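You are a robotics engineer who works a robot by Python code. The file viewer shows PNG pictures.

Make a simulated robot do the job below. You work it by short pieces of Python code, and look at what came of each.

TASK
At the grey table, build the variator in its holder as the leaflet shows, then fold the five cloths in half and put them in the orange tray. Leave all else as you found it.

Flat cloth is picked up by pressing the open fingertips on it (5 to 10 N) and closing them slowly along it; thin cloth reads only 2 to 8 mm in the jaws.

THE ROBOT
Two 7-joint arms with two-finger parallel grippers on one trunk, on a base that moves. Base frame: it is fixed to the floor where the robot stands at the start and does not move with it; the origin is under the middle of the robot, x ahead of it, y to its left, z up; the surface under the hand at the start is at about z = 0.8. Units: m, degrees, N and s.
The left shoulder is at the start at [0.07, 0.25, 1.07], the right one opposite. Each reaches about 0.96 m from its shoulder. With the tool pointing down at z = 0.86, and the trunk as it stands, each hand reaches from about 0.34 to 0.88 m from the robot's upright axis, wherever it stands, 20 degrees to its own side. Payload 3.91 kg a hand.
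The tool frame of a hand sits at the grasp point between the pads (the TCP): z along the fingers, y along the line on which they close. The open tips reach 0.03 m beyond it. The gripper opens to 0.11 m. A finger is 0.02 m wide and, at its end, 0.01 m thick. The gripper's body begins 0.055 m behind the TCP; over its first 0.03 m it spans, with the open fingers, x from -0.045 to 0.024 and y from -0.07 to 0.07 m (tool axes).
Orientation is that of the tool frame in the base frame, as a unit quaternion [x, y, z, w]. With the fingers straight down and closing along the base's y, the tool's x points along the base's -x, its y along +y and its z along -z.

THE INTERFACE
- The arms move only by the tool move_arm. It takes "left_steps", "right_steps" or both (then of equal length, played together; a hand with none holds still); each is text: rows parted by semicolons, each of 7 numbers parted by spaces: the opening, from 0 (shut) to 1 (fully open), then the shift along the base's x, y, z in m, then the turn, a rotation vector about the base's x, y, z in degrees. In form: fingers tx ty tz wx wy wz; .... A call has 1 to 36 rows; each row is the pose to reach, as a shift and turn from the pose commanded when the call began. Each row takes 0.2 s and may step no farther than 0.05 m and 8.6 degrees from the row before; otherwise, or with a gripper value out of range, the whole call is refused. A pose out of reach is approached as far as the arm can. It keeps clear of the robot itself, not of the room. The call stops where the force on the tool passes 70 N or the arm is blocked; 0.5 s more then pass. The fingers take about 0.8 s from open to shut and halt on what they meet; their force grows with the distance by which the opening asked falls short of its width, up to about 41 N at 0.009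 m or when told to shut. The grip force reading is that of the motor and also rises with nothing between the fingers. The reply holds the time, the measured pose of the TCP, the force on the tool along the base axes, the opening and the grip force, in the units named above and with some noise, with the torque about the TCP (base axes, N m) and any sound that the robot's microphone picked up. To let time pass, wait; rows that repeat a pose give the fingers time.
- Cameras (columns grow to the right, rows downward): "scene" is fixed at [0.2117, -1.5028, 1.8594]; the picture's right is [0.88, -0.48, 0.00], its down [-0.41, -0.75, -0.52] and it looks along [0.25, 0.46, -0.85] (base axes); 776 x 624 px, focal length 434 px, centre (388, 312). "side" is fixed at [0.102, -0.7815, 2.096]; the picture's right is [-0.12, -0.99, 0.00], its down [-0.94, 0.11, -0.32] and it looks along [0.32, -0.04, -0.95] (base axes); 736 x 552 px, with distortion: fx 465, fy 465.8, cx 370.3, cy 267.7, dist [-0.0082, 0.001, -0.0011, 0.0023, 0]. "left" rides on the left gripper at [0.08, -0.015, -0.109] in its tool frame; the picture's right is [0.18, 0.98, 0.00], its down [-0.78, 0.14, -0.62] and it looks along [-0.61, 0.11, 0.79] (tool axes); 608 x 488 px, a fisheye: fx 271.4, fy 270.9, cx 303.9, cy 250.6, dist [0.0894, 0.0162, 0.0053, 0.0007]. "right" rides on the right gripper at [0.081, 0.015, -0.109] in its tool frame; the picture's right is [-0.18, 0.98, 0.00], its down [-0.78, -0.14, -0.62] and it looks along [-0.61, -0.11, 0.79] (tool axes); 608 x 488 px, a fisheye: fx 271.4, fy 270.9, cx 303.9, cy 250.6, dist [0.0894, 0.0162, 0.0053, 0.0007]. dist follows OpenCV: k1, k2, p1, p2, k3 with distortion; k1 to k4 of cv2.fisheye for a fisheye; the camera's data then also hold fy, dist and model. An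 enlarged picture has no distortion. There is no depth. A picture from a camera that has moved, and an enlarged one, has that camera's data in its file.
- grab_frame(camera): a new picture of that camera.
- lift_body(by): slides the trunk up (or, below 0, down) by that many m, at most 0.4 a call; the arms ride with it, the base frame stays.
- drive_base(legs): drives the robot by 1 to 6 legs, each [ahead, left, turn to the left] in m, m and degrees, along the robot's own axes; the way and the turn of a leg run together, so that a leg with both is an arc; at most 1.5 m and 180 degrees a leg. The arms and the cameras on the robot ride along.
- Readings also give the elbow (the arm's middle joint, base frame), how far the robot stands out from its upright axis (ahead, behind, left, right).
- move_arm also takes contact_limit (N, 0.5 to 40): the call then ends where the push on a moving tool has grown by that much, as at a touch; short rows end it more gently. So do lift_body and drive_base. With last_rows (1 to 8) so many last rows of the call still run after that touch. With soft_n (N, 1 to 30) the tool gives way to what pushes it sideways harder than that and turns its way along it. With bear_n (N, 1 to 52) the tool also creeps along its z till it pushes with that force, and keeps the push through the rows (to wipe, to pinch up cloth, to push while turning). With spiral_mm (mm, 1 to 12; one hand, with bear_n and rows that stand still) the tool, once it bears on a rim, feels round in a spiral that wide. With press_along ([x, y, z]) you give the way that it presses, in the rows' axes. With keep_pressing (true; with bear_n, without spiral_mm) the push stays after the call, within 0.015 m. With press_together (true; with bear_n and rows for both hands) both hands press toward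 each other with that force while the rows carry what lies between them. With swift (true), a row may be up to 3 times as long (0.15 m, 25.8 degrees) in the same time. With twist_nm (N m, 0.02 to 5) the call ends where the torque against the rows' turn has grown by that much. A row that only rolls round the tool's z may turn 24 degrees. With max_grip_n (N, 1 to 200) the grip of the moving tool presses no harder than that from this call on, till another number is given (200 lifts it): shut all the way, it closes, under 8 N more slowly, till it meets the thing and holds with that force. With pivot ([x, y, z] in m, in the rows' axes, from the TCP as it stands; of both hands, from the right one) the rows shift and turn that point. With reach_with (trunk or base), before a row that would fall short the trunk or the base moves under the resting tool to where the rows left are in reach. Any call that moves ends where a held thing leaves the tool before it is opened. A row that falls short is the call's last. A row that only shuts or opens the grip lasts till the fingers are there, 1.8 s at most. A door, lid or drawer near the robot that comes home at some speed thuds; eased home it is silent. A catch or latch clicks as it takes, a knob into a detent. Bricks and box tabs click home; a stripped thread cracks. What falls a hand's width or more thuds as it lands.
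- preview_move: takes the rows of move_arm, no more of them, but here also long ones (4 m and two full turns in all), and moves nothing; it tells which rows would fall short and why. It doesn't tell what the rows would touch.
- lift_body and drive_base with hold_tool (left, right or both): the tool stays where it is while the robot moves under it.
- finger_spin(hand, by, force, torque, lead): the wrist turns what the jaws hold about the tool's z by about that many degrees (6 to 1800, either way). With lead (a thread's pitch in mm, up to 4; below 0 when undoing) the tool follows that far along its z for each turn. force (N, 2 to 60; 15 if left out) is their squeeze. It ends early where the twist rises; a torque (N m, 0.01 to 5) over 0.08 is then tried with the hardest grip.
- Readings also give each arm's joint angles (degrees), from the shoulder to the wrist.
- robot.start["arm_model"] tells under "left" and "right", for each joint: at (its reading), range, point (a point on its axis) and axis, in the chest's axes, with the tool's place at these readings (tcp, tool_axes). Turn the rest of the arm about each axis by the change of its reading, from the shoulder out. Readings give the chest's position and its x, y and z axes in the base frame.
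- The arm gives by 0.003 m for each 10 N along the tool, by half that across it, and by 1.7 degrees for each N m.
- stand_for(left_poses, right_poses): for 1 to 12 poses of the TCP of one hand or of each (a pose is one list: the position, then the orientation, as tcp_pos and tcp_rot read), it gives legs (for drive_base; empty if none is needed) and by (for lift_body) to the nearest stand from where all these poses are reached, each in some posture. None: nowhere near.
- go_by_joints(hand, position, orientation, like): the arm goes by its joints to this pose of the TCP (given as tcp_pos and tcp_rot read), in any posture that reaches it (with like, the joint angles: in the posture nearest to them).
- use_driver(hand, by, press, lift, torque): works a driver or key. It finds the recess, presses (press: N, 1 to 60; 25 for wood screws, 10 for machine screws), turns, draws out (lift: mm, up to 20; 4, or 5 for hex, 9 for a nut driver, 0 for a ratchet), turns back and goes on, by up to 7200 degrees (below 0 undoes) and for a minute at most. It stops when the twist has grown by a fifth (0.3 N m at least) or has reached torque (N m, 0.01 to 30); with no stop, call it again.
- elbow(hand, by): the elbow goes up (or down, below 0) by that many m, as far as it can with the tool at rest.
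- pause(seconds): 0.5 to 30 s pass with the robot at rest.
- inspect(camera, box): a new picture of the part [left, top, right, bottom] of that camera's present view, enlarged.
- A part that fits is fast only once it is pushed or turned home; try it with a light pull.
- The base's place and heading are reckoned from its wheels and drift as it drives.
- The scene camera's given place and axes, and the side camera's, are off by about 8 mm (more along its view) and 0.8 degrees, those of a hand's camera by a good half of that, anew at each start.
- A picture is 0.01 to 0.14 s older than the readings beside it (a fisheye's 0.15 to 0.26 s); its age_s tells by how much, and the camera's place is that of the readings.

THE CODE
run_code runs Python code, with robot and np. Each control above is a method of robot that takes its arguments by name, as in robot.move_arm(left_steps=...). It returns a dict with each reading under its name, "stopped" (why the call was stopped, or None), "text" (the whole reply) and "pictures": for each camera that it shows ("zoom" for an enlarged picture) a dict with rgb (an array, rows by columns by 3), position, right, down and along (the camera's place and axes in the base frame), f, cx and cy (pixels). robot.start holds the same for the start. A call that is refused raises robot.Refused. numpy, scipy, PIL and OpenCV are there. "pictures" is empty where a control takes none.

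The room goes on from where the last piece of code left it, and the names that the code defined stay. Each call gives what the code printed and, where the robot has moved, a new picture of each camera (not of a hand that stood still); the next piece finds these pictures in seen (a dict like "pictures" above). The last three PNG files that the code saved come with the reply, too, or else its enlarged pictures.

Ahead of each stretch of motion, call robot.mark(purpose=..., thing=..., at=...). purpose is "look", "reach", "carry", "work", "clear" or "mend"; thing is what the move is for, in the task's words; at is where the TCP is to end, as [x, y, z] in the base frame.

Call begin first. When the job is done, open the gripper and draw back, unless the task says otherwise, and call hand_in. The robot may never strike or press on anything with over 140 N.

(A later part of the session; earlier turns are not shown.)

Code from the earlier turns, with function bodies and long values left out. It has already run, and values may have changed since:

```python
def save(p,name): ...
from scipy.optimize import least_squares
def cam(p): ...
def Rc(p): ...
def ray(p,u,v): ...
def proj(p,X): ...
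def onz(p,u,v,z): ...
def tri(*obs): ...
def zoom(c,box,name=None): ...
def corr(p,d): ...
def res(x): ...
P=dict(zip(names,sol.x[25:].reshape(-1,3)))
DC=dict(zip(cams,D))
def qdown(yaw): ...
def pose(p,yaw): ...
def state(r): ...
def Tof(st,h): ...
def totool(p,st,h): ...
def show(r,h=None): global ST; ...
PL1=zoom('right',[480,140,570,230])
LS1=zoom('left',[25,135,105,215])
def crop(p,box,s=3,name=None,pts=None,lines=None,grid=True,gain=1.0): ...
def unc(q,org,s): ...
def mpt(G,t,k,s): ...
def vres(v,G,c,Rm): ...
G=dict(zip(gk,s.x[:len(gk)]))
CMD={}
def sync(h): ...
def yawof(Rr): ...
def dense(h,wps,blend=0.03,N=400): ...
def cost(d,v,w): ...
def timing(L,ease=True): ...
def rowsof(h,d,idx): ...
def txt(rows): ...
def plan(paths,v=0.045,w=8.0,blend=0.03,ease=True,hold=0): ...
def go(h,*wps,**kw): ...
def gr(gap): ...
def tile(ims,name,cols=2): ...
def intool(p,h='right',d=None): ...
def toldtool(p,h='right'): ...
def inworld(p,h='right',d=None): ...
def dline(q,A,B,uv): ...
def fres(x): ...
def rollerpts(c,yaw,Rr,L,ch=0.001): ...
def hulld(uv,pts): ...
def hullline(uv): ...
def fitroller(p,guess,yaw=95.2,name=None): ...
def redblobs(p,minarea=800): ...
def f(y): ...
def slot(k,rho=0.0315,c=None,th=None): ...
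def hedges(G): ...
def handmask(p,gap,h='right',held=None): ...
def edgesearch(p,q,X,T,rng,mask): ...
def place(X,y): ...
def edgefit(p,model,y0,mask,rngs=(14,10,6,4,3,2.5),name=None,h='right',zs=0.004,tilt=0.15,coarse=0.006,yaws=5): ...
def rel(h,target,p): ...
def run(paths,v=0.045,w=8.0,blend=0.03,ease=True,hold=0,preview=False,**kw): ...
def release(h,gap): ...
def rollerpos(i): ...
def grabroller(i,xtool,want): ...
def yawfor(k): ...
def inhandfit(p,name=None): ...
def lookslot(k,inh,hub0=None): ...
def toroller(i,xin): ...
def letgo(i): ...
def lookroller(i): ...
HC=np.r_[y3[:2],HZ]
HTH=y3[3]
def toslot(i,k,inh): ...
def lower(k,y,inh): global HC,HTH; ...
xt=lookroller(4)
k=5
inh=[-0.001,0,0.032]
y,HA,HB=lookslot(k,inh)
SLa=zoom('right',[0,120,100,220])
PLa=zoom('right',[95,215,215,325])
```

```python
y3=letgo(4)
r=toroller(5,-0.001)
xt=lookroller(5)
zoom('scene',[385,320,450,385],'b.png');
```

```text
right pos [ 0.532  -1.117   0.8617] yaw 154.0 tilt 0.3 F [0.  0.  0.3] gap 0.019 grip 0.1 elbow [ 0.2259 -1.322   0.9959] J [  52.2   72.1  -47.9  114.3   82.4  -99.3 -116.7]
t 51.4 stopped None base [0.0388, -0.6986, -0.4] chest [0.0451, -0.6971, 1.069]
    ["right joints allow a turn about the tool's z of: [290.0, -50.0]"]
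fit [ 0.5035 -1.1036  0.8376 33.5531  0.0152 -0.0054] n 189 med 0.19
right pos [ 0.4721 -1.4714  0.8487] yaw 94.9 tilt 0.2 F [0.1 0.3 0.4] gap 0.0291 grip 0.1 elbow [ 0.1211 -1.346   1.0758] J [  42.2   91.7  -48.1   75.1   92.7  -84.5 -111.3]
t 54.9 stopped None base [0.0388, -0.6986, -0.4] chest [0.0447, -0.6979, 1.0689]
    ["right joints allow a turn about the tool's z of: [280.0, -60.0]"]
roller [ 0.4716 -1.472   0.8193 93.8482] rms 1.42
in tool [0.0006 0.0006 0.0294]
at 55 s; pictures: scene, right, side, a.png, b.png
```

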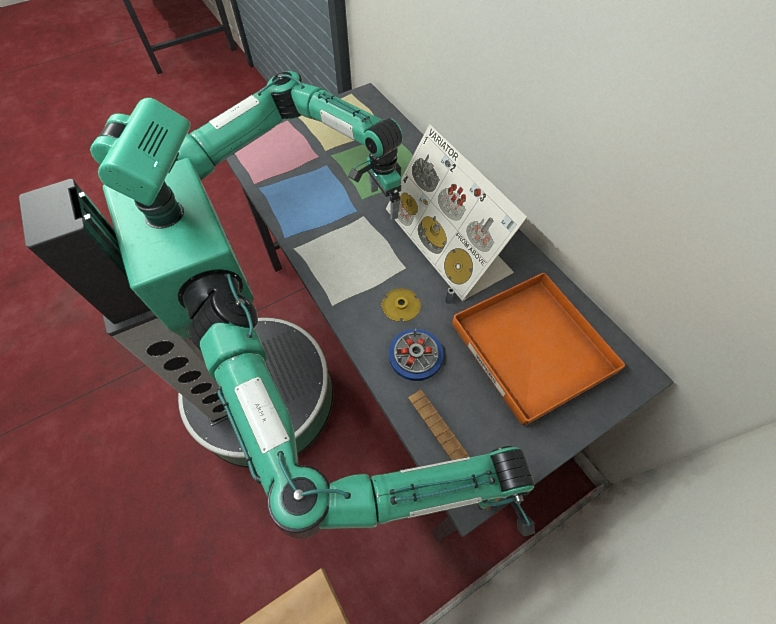

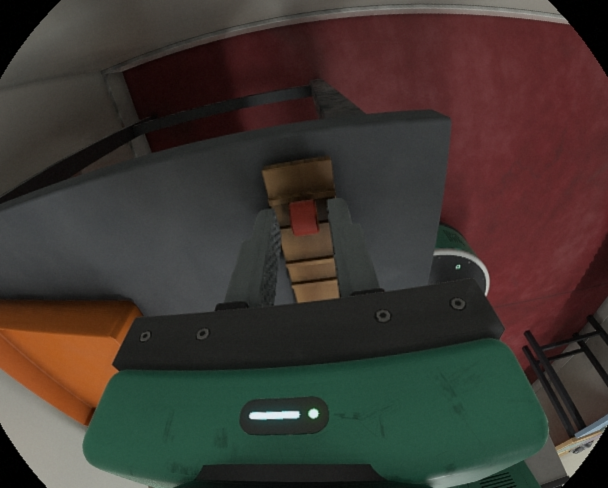

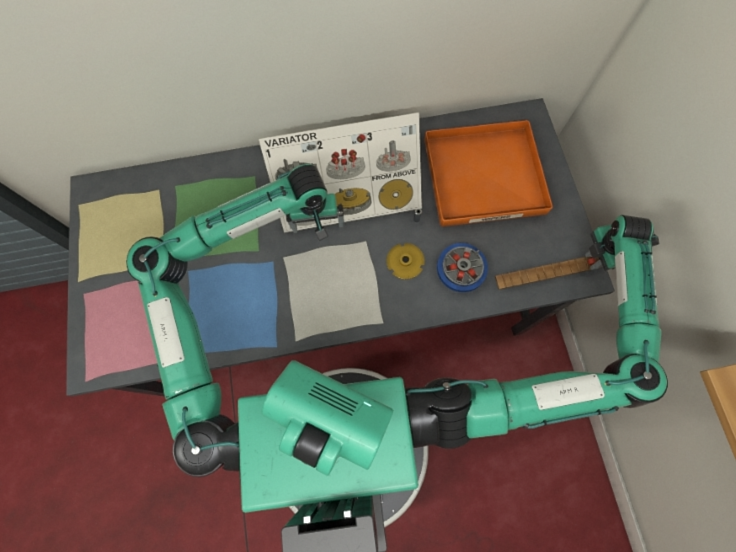

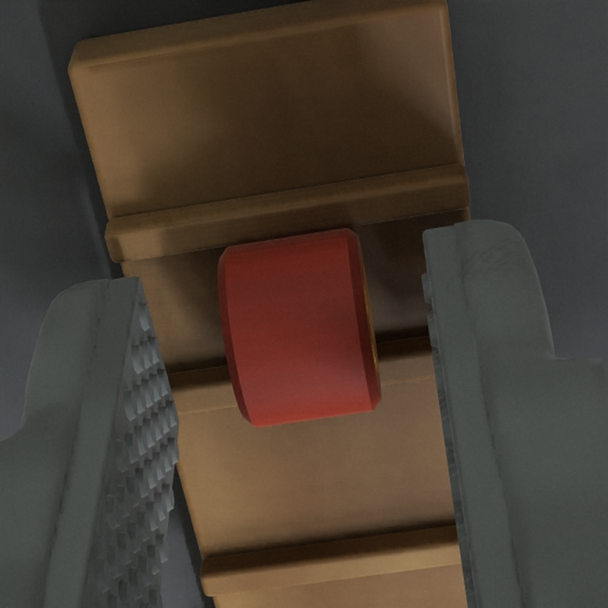

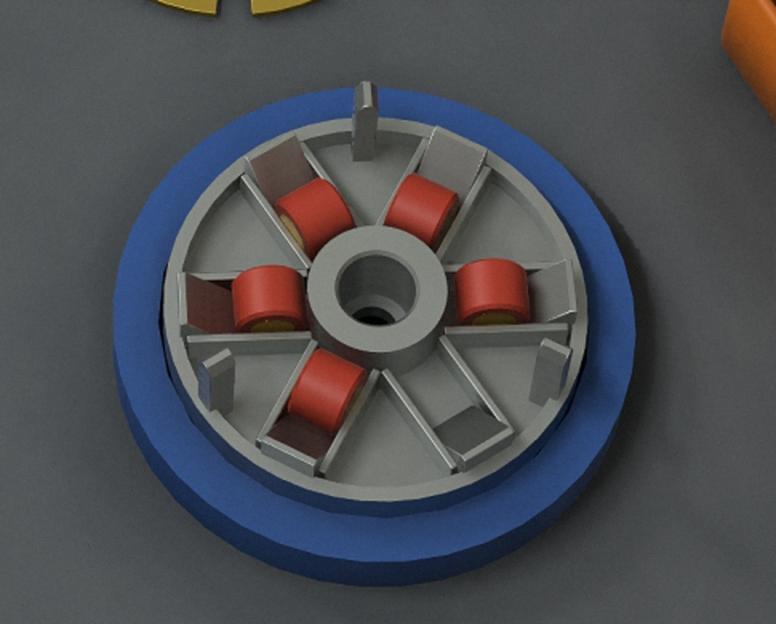

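```python
k=4; inh=[-0.001,0,0.032]
r=grabroller(5,[-0.0003,0.0004,0.0311],inh)
r=toslot(5,k,inh)
y,HA,HB=lookslot(k,inh)
```

```text
shift [-0.0003 -0.0007  0.0009]
right pos [ 0.4723 -1.4724  0.8489] yaw 94.9 tilt 0.2 F [-0.1  0.3 -0.2] gap 0.0141 grip 20.2 elbow [ 0.1211 -1.346   1.0758] J [  42.2   91.7  -48.1   74.9   92.7  -84.5 -111.5]
t 55.9 stopped None base [0.0388, -0.6986, -0.4] chest [0.0447, -0.698, 1.0689]
    ["right joints allow a turn about the tool's z of: [280.0, -60.0]"]
right pos [ 0.5054 -1.134   0.8761] yaw 93.8 tilt 0.1 F [0.1 0.  0.1] gap 0.0141 grip 19.6 elbow [ 0.1941 -1.3339  1.0182] J [ 50.   77.8 -45.4 117.7  85.3 -97.9 -57.6]
t 58.9 stopped None base [0.0388, -0.6986, -0.4] chest [0.0449, -0.6971, 1.0699]
    ["right joints allow a turn about the tool's z of: [230.0, -110.0]"]
fit [ 0.5032 -1.1026  0.8385 33.9786  0.007   0.0051] n 217 med 0.32
slot in tool [-0.0006  0.0001  0.0451] yaw off 0.18586871017724604
outline [-0.0114  0.0088]
at 59 s; pictures: scene, right, side, a.png, b.png
```

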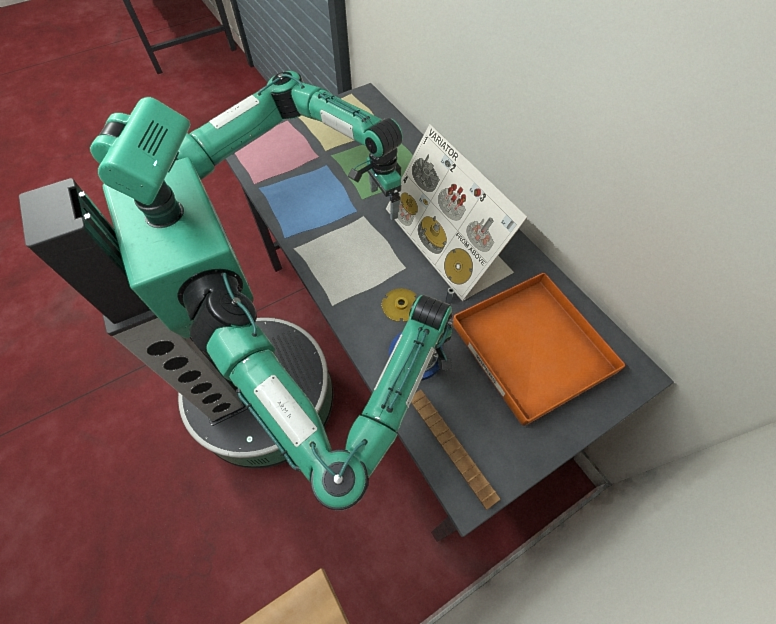

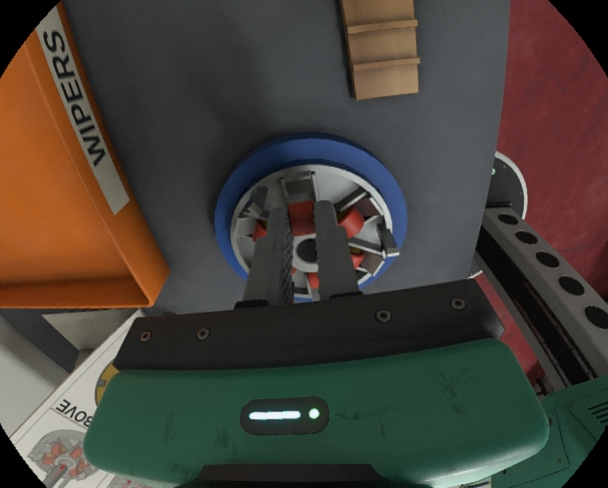

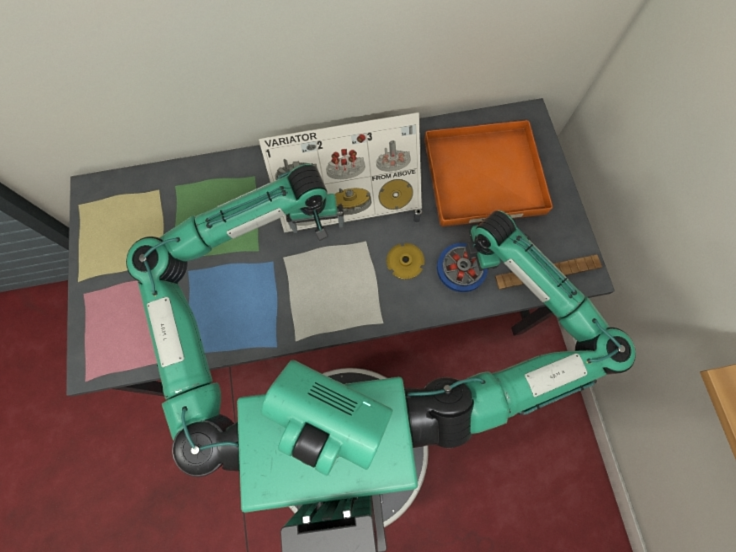

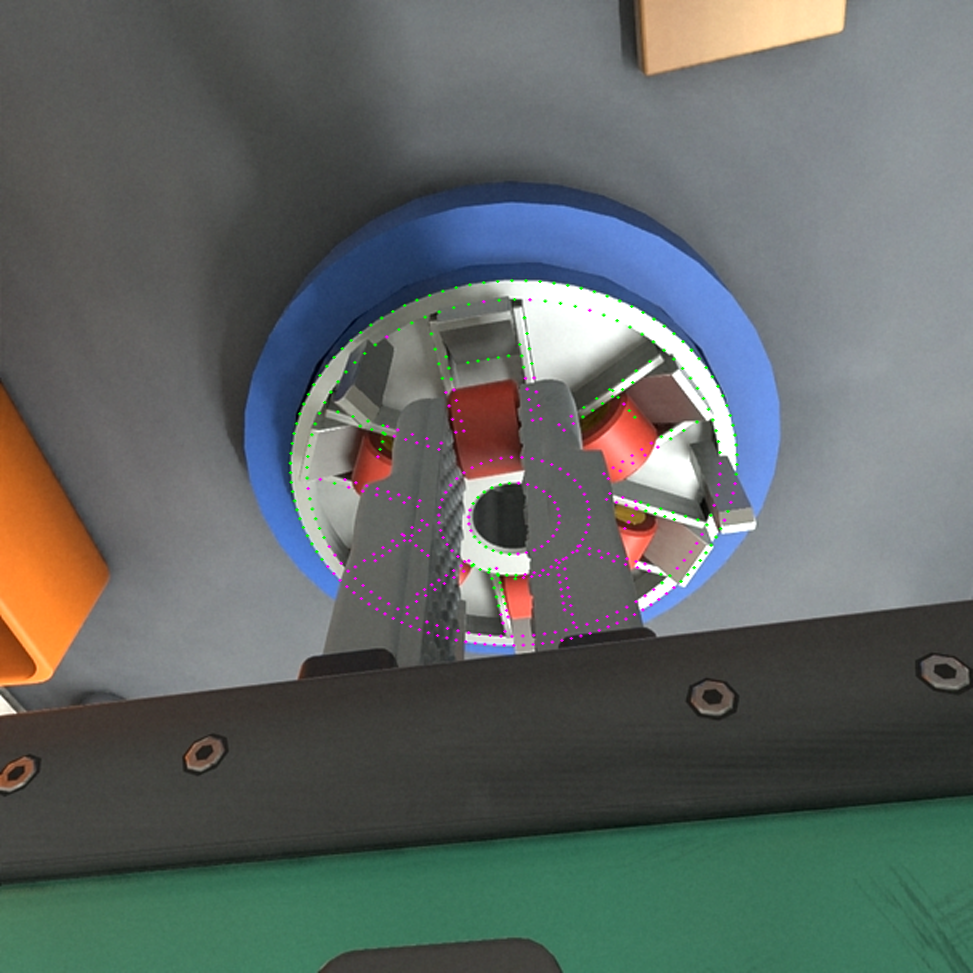

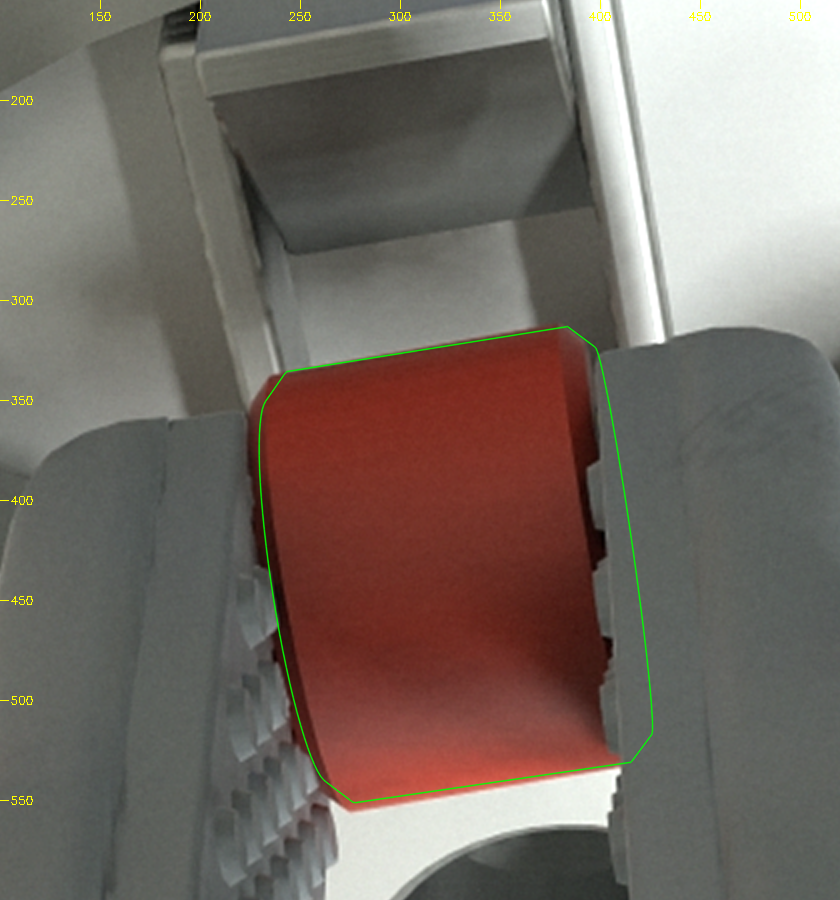

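```python
HZ=0.8378
r=lower(k,y,[-0.001,-0.0002,0.032])
tile([crop(SLa,[0,0,608,608],1,gain=1.5),crop(LS1,[0,0,608,608],1,gain=1.5)],'a.png')
```

```text
target [ 0.5052 -1.1346  0.8625] shift [-0.0002 -0.0006 -0.0136]
right pos [ 0.5054 -1.135   0.8627] yaw 93.8 tilt 0.1 F [-0.2  0.4 -0.5] gap 0.0141 grip 19.4 elbow [ 0.1921 -1.3341  1.0161] J [ 48.6  77.8 -46.1 117.5  84.2 -96.2 -57.9]
t 60.4 stopped None base [0.0388, -0.6986, -0.4] chest [0.0448, -0.6972, 1.0699]
    ["right joints allow a turn about the tool's z of: [230.0, -110.0]"]
fit [ 0.503  -1.1025  0.838  33.7203  0.37   -0.0055] n 163 med 0.26
slot in tool [-0.0014  0.0006  0.0324]
at 60 s; pictures: scene, right, side, b.png, a.png
```

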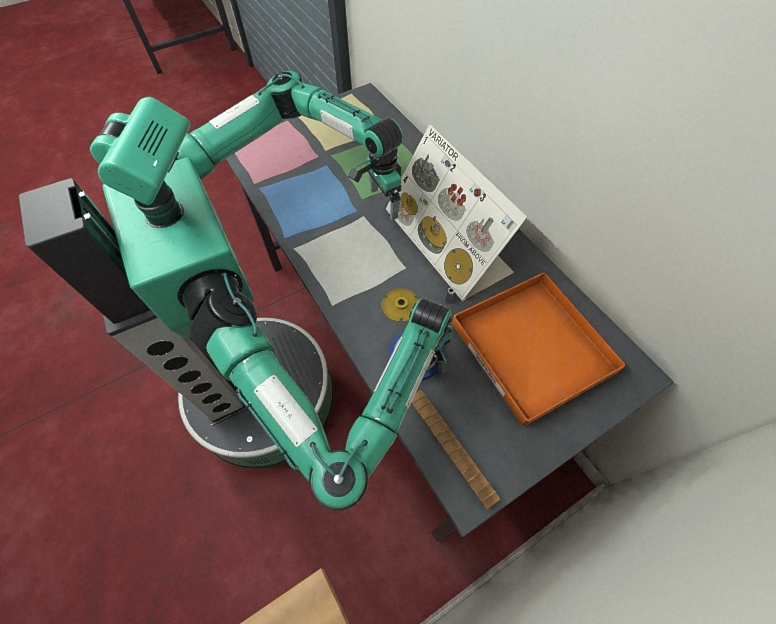

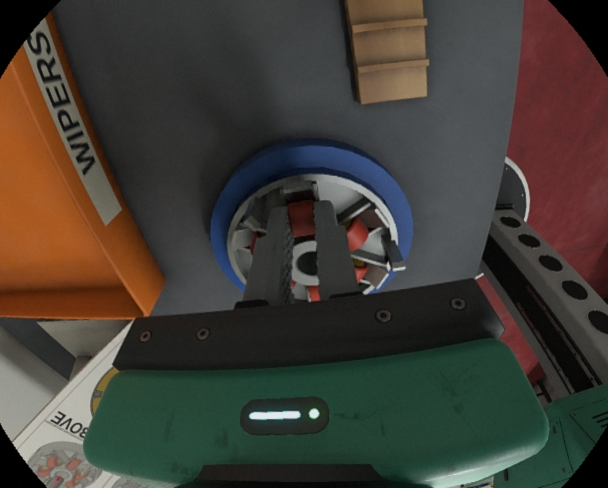

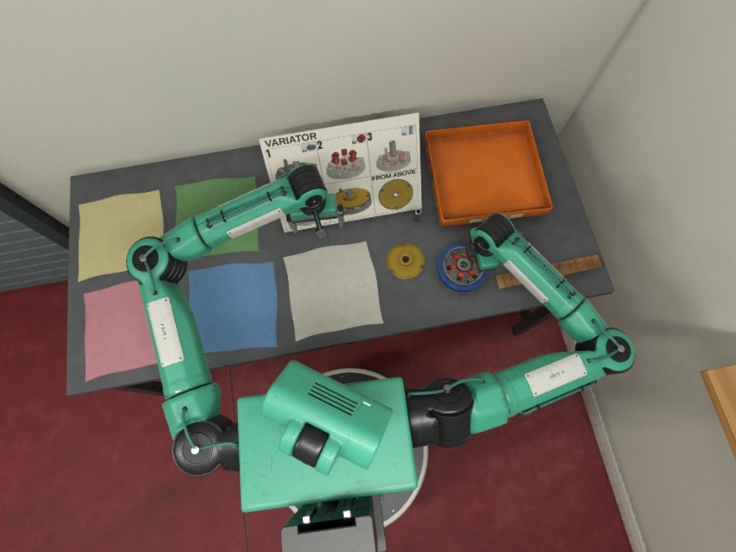

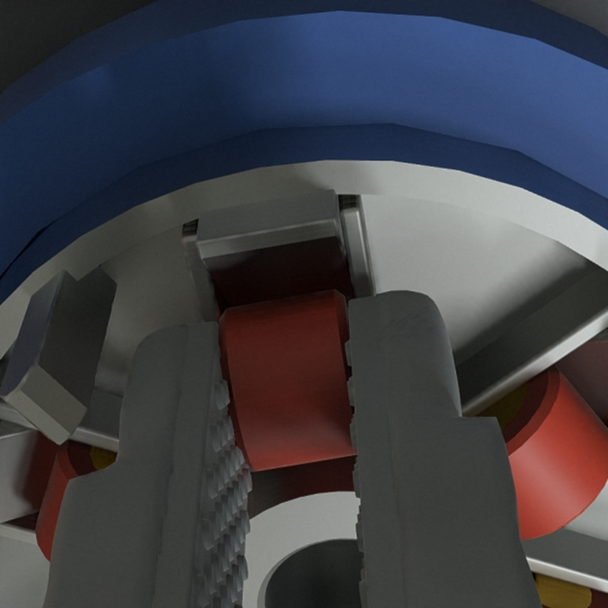

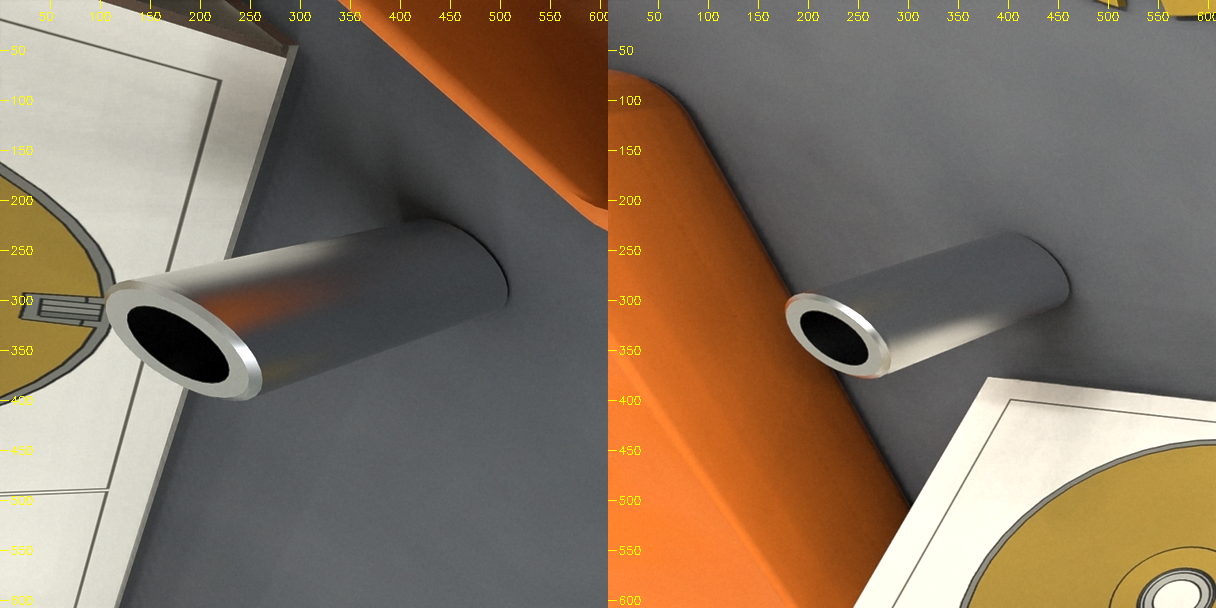

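```python
qa=inworld(SLa); ql=corr(LS1,DC['left'])
off=np.r_[HC[:2],0.8375]-P['_hub']; print('offset to fixed-camera frame',off,'sleeve',P['_slv']+off,'plate',P['_phub']+off)
print(tri((qa,178,344),(ql,226,338)))
# fit a standing cylinder to picked outline points, table height given
def circ(c,rad,n=90): a=np.linspace(0,2*np.pi,n); return np.array(c)+rad*np.c_[np.cos(a),np.sin(a),0*a]
def rd(q,uv,c,z): X=onz(q,*uv,z); return np.hypot(*(X-c)[:2])
for zt in(0.799,0.801):
    def f(x):
        c=np.r_[x[:2],0]; o=[rd(qa,uv,c,zt+x[2])-x[4] for uv in[(127,322),(143,306),(228,368),(212,383),(185,316),(168,370)]]
        o+=[rd(qa,uv,c,zt+0.001)-x[3] for uv in[(445,220),(480,240),(508,290)]]
        o+=[rd(qa,uv,c,zt+x[2]-0.001)-x[3] for uv in[(128,281),(262,378),(243,400),(200,302)]]
        return np.array(o)*1000
    s=least_squares(f,[0.674,-0.995,0.055,0.0105,0.007]); print(zt,s.x,s.fun.round(2))
tile([crop(PLa,[0,0,608,608],1,gain=1.0),crop(PL1,[0,0,608,608],1,gain=1.5)],'a.png')
```

```text
offset to fixed-camera frame [-0.0018 -0.0061 -0.0043] sleeve [ 0.6735 -0.997   0.8525] plate [ 0.5466 -0.9443  0.8108]
(array([ 0.6733, -0.9982,  0.8573]), np.float64(0.0004271436857124231))
0.799 [ 0.6746 -0.9958  0.0568  0.0102  0.0066] [-0.16 -0.37 -0.32 -0.07  0.37  0.54 -0.05  0.18 -0.21 -0.27 -0.09 -0.03  0.47]
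0.801 [ 0.6738 -0.9976  0.0562  0.01    0.0066] [-0.16 -0.37 -0.31 -0.07  0.37  0.53 -0.04  0.18 -0.21 -0.26 -0.1  -0.02  0.46]
at 60 s; pictures: a.png
```

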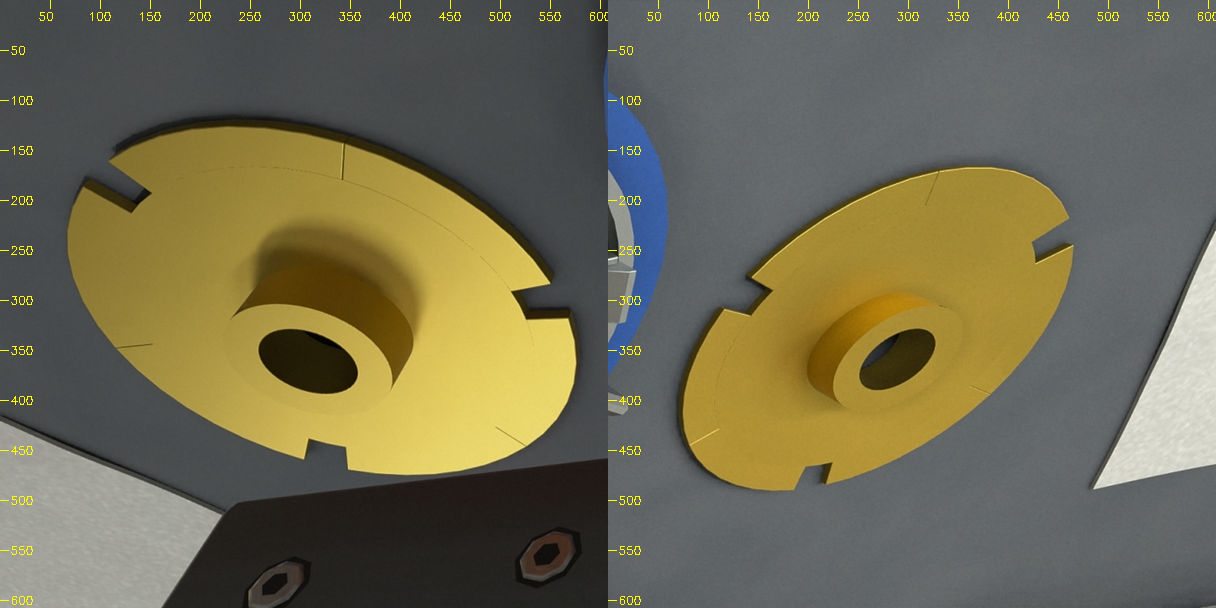

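```python
y3=letgo(5)
SL=np.array([0.674,-0.997,0.857]); p=CMD['right'][0]
robot.mark(purpose='reach',thing='sleeve',at=[0.674,-0.997,0.869])
path=[([p[0],p[1],0.89],None,None),([p[0],p[1],0.925],None,None),([SL[0],SL[1],0.925],15,gr(0.04)),([SL[0],SL[1],0.897],None,None)]
go('right',*path,v=0.04,blend=[0,0.025,0.02],preview=True)
r=go('right',*path,v=0.04,blend=[0,0.025,0.02],hold=2)
HS=zoom('right',[250,140,360,250],'a.png')
zoom('scene',[385,320,450,385],'b.png');
```

```text
right pos [ 0.5058 -1.1356  0.8623] yaw 93.9 tilt 0.3 F [0.  0.3 0. ] gap 0.019 grip 0.0 elbow [ 0.1921 -1.3341  1.0161] J [ 48.5  77.9 -46.1 117.4  84.3 -96.1 -58. ]
t 61.0 stopped None base [0.0388, -0.6986, -0.4] chest [0.0449, -0.6972, 1.0699]
    ["right joints allow a turn about the tool's z of: [230.0, -110.0]"]
fit [ 0.5031 -1.1028  0.8382 33.6373  0.014  -0.0025] n 173 med 0.25
14 rows; every row is in reach
right pos [ 0.6739 -0.9968  0.8969] yaw 15.1 tilt 0.2 F [0.2 0.2 0.1] gap 0.039 grip 0.1 elbow [ 0.39   -1.2261  1.0119] J [  76.7   47.   -67.8   92.6   81.  -102.7   27.7]
t 64.4 stopped None base [0.0388, -0.6986, -0.4] chest [0.0458, -0.6966, 1.07]
    ["right joints allow a turn about the tool's z of: [140.0, -200.0]"]
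at 64 s; pictures: scene, right, side, a.png, b.png
```

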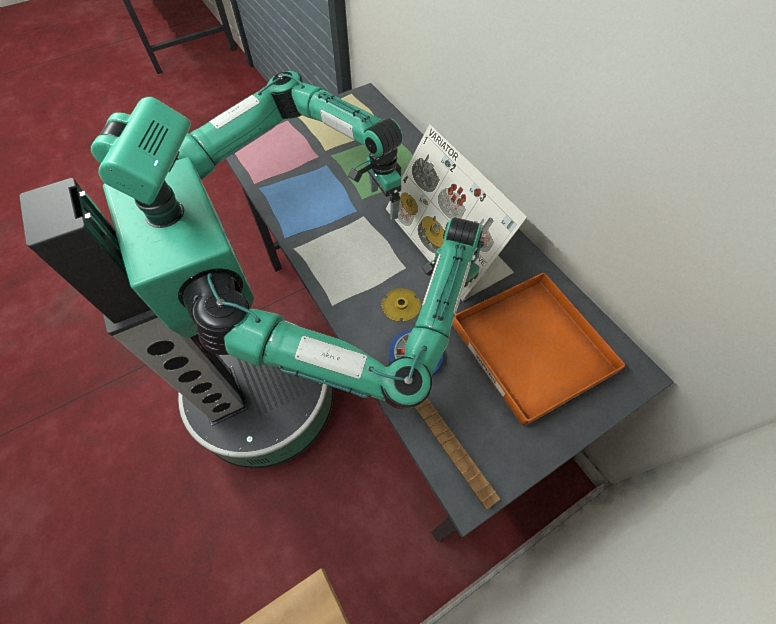

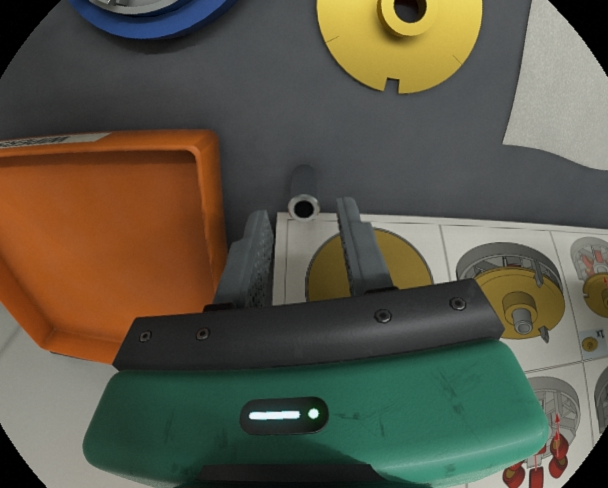

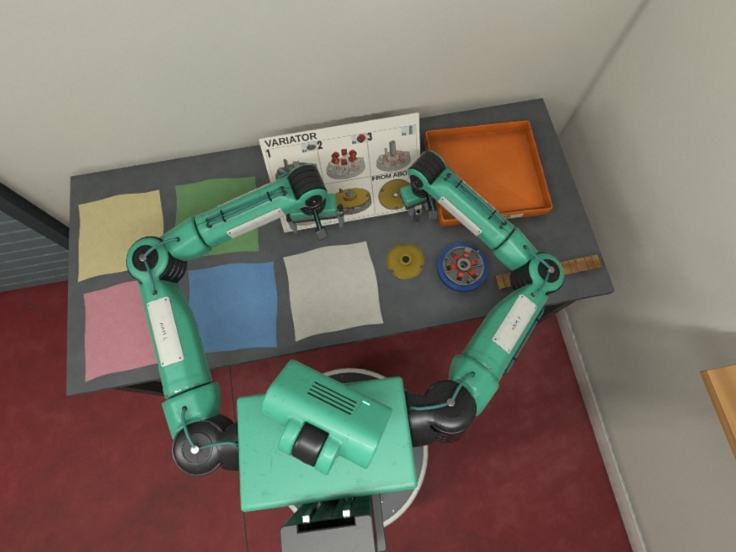

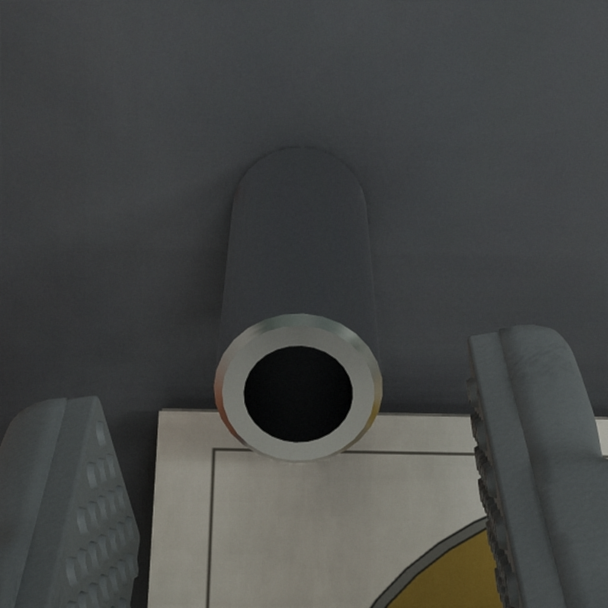

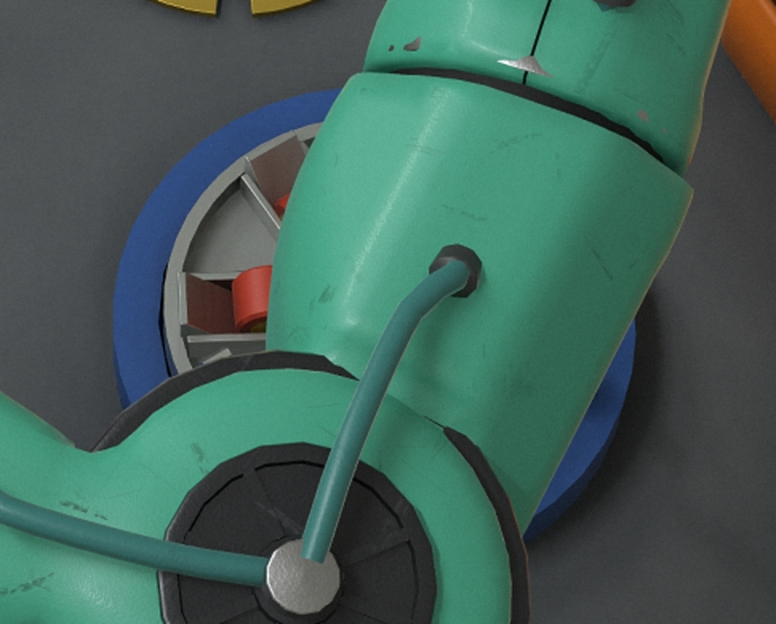

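```python
def circmodel(specs):
    E=[]
    for rad,z,n,a0,a1 in specs:
        for a in np.radians(np.linspace(a0,a1,n,endpoint=False)): E.append(([rad*np.cos(a),rad*np.sin(a),z],[-np.sin(a),np.cos(a),0],1))
    return np.array([e[0] for e in E],float),np.array([e[1] for e in E],float),np.array([e[2] for e in E],float)
q=inworld(HS)
def f(x):
    c=np.r_[x[:2],0]; o=[rd(q,uv,c,x[2])-x[4] for uv in[(244,394),(299,346),(353,393),(298,442)]]
    o+=[rd(q,uv,c,x[2]-0.001)-0.01 for uv in[(214,390),(299,313),(383,388)]]
    o+=[rd(q,uv,c,x[2]-x[3]+0.001)-0.01 for uv in[(299,146),(255,162),(345,163)]]
    return np.array(o)*1000
s=least_squares(f,[0.674,-0.997,0.857,0.056,0.0065]); print(s.x,s.fun.round(2))
SL=s.x[:3].copy(); t,Rt=toldtool(HS); print('in tool',Rt.T@(SL-t))
PLb=zoom('right',[305,0,495,110])
zoom('side',[430,235,495,298],'b.png');
```

```text
[ 0.6743 -0.9962  0.8567  0.055   0.0064] [ 0.03 -0.02 -0.03  0.01  0.01  0.03 -0.05  0.01 -0.09  0.08]
in tool [0.0003 0.0004 0.04  ]
at 64 s; pictures: b.png
```

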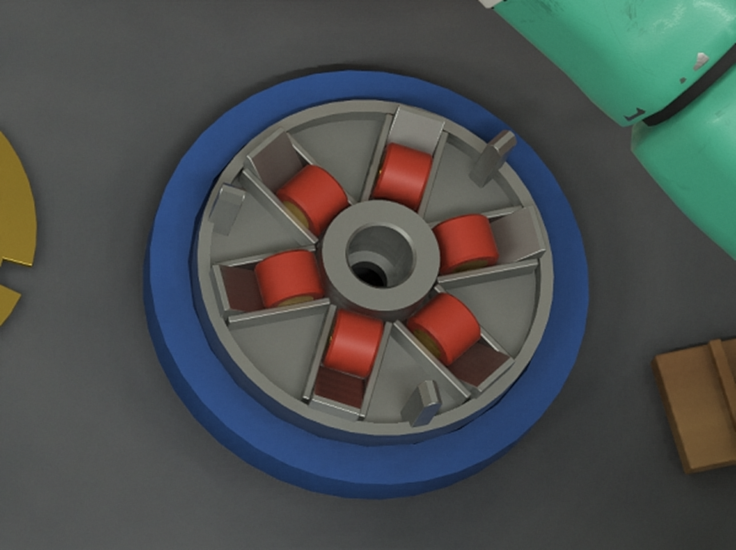

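```python
tg=SL+[0,0,0.012]
r=go('right',(tg,None,gr(0.03)),v=0.018)
r=go('right',(None,None,0.0),ease=False,hold=1,max_grip_n=25)
HS2=zoom('right',[250,160,360,270],'b.png')
```

```text
right pos [ 0.6747 -0.9968  0.8685] yaw 15.1 tilt 0.1 F [-0.2  0.1  0. ] gap 0.03 grip 0.1 elbow [ 0.387  -1.2258  1.0001] J [  74.3   47.   -68.4   92.4   79.4 -100.2   27.3]
t 65.3 stopped None base [0.0388, -0.6986, -0.4] chest [0.0459, -0.6968, 1.0699]
    ["right joints allow a turn about the tool's z of: [150.0, -200.0]"]
right pos [ 0.6746 -0.9967  0.8682] yaw 15.1 tilt 0.2 F [-0.7 -0.4  0.7] gap 0.019 grip 22.0 elbow [ 0.388 -1.226  0.999] J [  74.2   46.9  -68.3   92.3   79.6 -100.3   27.2]
t 66.3 stopped None base [0.0388, -0.6986, -0.4] chest [0.0457, -0.6968, 1.07]
    ["right joints allow a turn about the tool's z of: [150.0, -200.0]"]
at 66 s; pictures: scene, right, side, b.png
```

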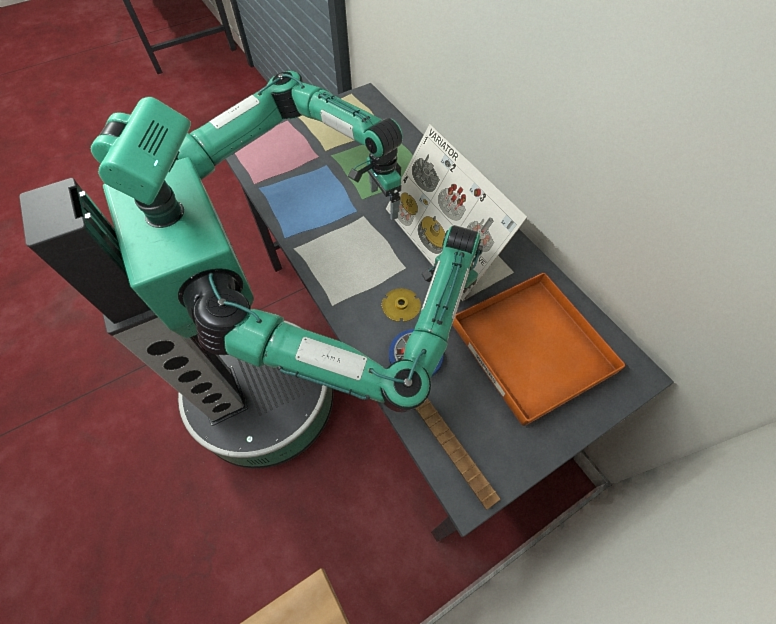

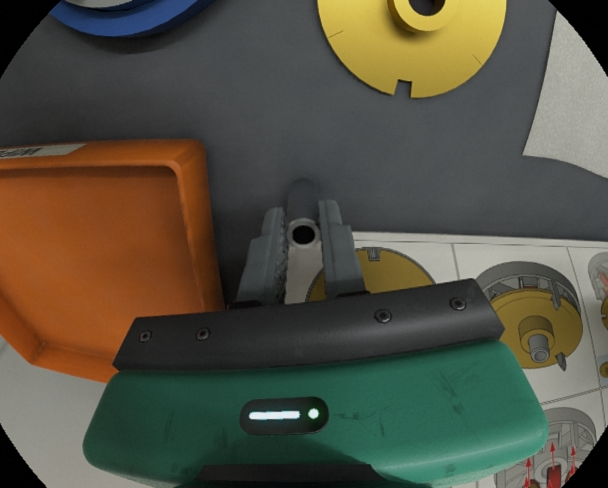

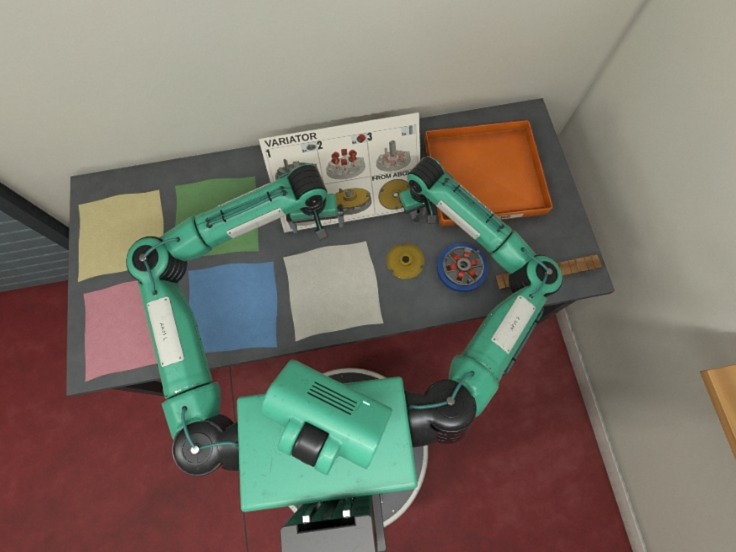

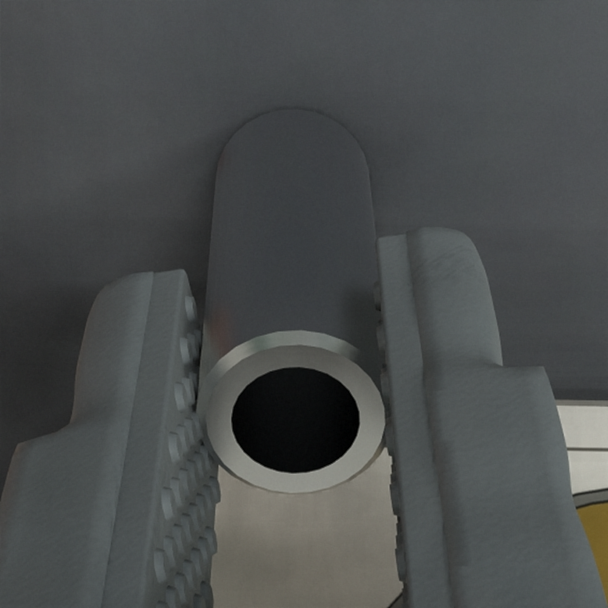

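```python
q=intool(HS2)
def f(x):
    c=np.r_[x[:2],0]; o=[rd(q,uv,c,x[2])-0.0064 for uv in[(232,419),(296,367),(360,418),(297,473)]]
    o+=[rd(q,uv,c,x[2]+0.001)-0.01 for uv in[(297,330),(250,339),(345,341)]]
    o+=[rd(q,uv,c,x[2]+x[3]-0.001)-0.01 for uv in[(291,107),(245,123),(340,124)]]
    return np.array(o)*1000
s=least_squares(f,[0,0,0.012,0.055]); print(s.x,s.fun.round(2)); SIN=s.x.copy()
bot=np.array([SIN[0],SIN[1],SIN[2]+0.055])
tg=np.r_[HC[:2],0.8378]-qdown(15).apply(bot); p=CMD['right'][0]
robot.mark(purpose='carry',thing='sleeve',at=list(tg-[0,0,0.022]))
r=go('right',([p[0],p[1],0.945],None,None),([tg[0],tg[1],0.945],None,None),(tg+[0,0,0.005],None,None),v=0.04,blend=[0.03,0.018],hold=2)
SLEEVE=np.vstack([circ([0,0,z],0.011,24) for z in(0.01,0.068)])
HA=zoom('right',[205,70,405,270])
y=edgefit(HA,hedges(G),np.r_[HC,HTH,0,0],handmask(HA,0.019,held=SLEEVE),name='a.png',coarse=0.003)
HB=zoom('right',[255,150,345,240],'b.png'); t,Rt=toldtool(HA); print('bore in tool',Rt.T@(y[:3]-t),'sleeve bottom',bot)
```

```text
[0.0009 0.0001 0.0113 0.0551] [-0.15  0.04  0.12  0.02 -0.   -0.04  0.02  0.11  0.17 -0.31]
right pos [ 0.5044 -1.1019  0.9095] yaw 15.1 tilt 0.2 F [-0.2  0.  -0.5] gap 0.019 grip 22.7 elbow [ 0.2161 -1.3309  1.0472] J [ 73.9  76.8 -66.7 119.9  90.6 -98.5  27.2]
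t 68.6 stopped None base [0.0388, -0.6986, -0.4] chest [0.0453, -0.6971, 1.0697]
    ["right joints allow a turn about the tool's z of: [140.0, -200.0]"]
fit [ 0.5039 -1.1021  0.837  33.9291  0.0255 -0.0076] n 313 med 0.31
bore in tool [ 0.001  -0.0003  0.0724] sleeve bottom [0.0009 0.0001 0.0663]
at 69 s; pictures: scene, right, side, a.png, b.png
```

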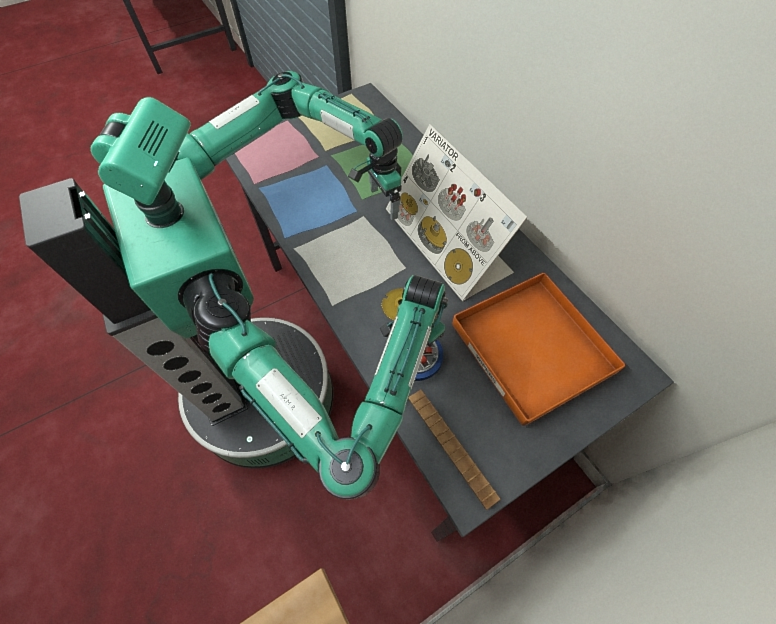

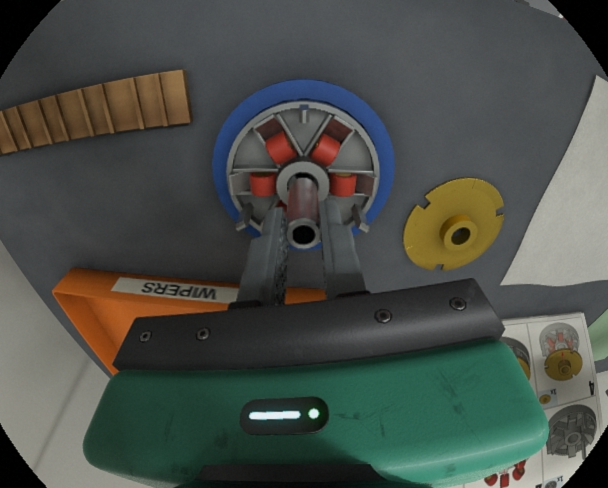

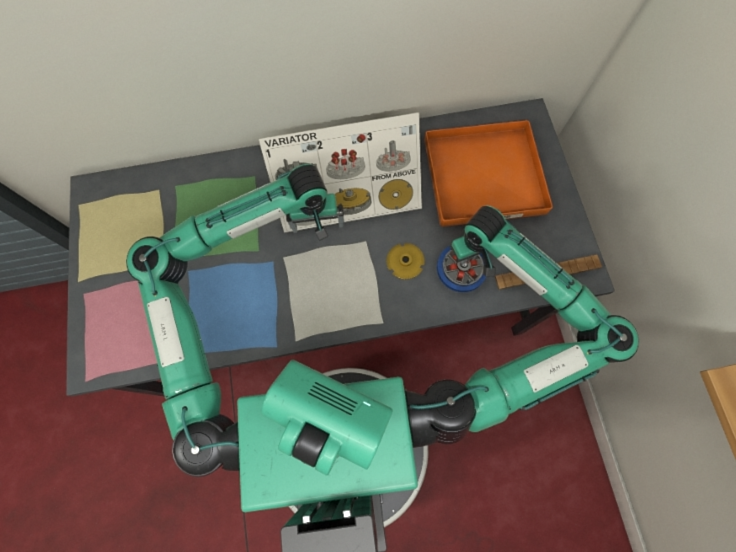

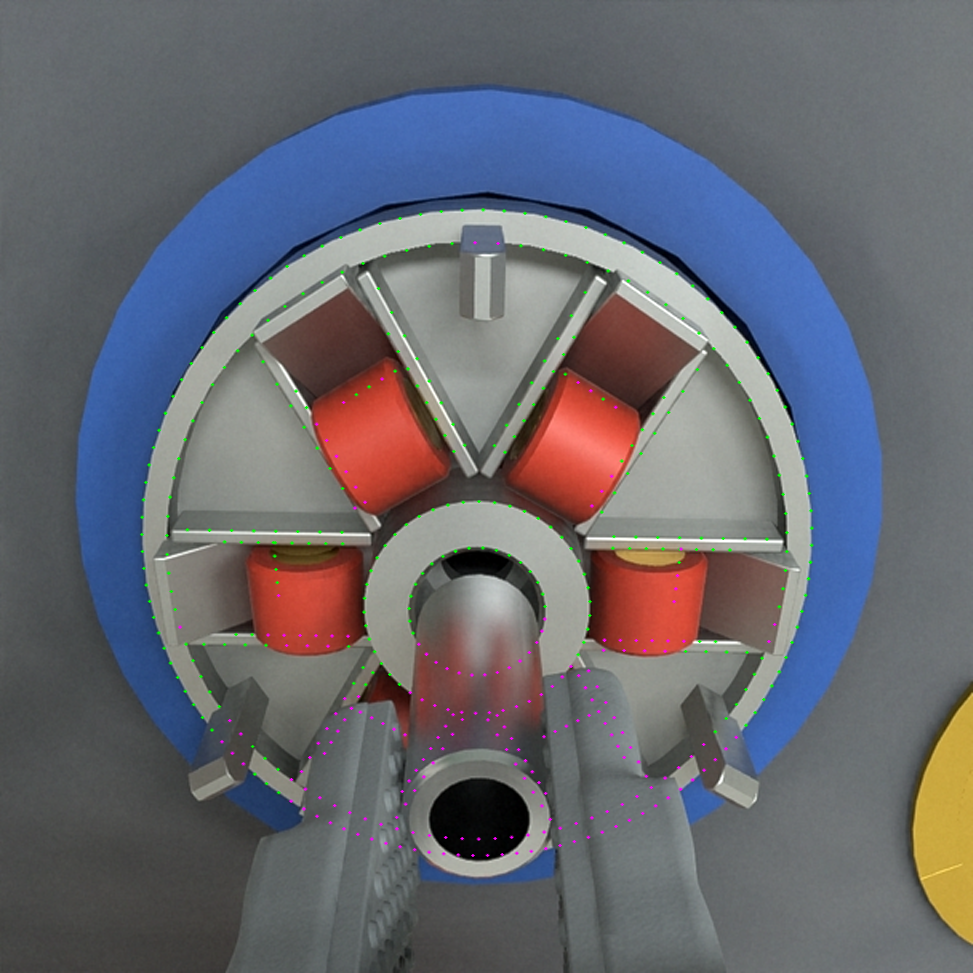

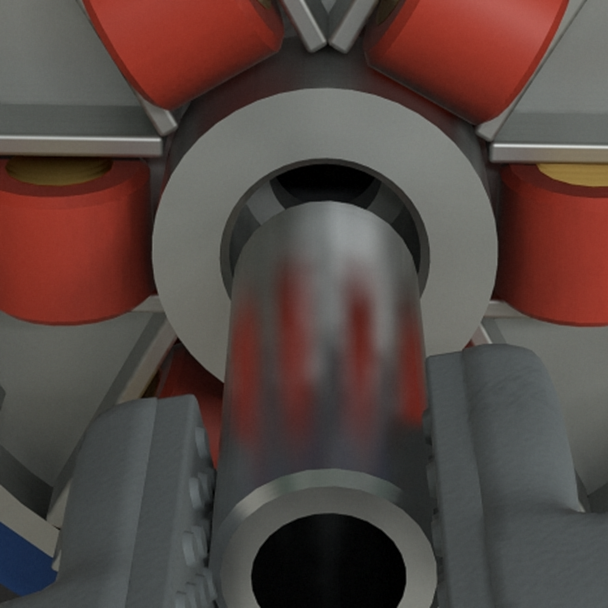

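```python
HC=np.r_[y[:2],0.8375]; HTH=y[3]; PLc=zoom('right',[395,165,515,280])
p=CMD['right'][0]; d=Rt@np.array([0.0001,-0.0003,0]); d[2]=0
r=go('right',(p+d+[0,0,-0.003],None,None),(p+d+[0,0,-0.036],None,None),v=0.005,blend=0.001,ease=False,contact_limit=7)
print('depth',0.8375-(CMD['right'][0][2]-bot[2]))
HB=zoom('right',[245,150,365,270],'b.png')
```

```text
right pos [ 0.5038 -1.1028  0.8792] yaw 14.9 tilt 0.2 F [0.2 0.9 0.6] gap 0.019 grip 22.3 elbow [ 0.2109 -1.3318  1.042 ] J [ 70.6  77.4 -68.  120.3  87.7 -94.5  26.8]
t 70.9 stopped stopped in row 8 (right hand): the force on the tool changed by as much as was asked; the commanded pose now lies on the row's line, as far along as the tool got base [0.0388, -0.6986, -0.4] chest [0.0451, -0.697, 1.0696]
    ["right joints allow a turn about the tool's z of: [140.0, -190.0]", "stopped in row 8 (right hand): the force on the tool changed by as much as was asked; the commanded pose now lies on the row's line, as far along as the tool got"]
depth 0.024551457126800957
at 71 s; pictures: scene, right, side, b.png
```

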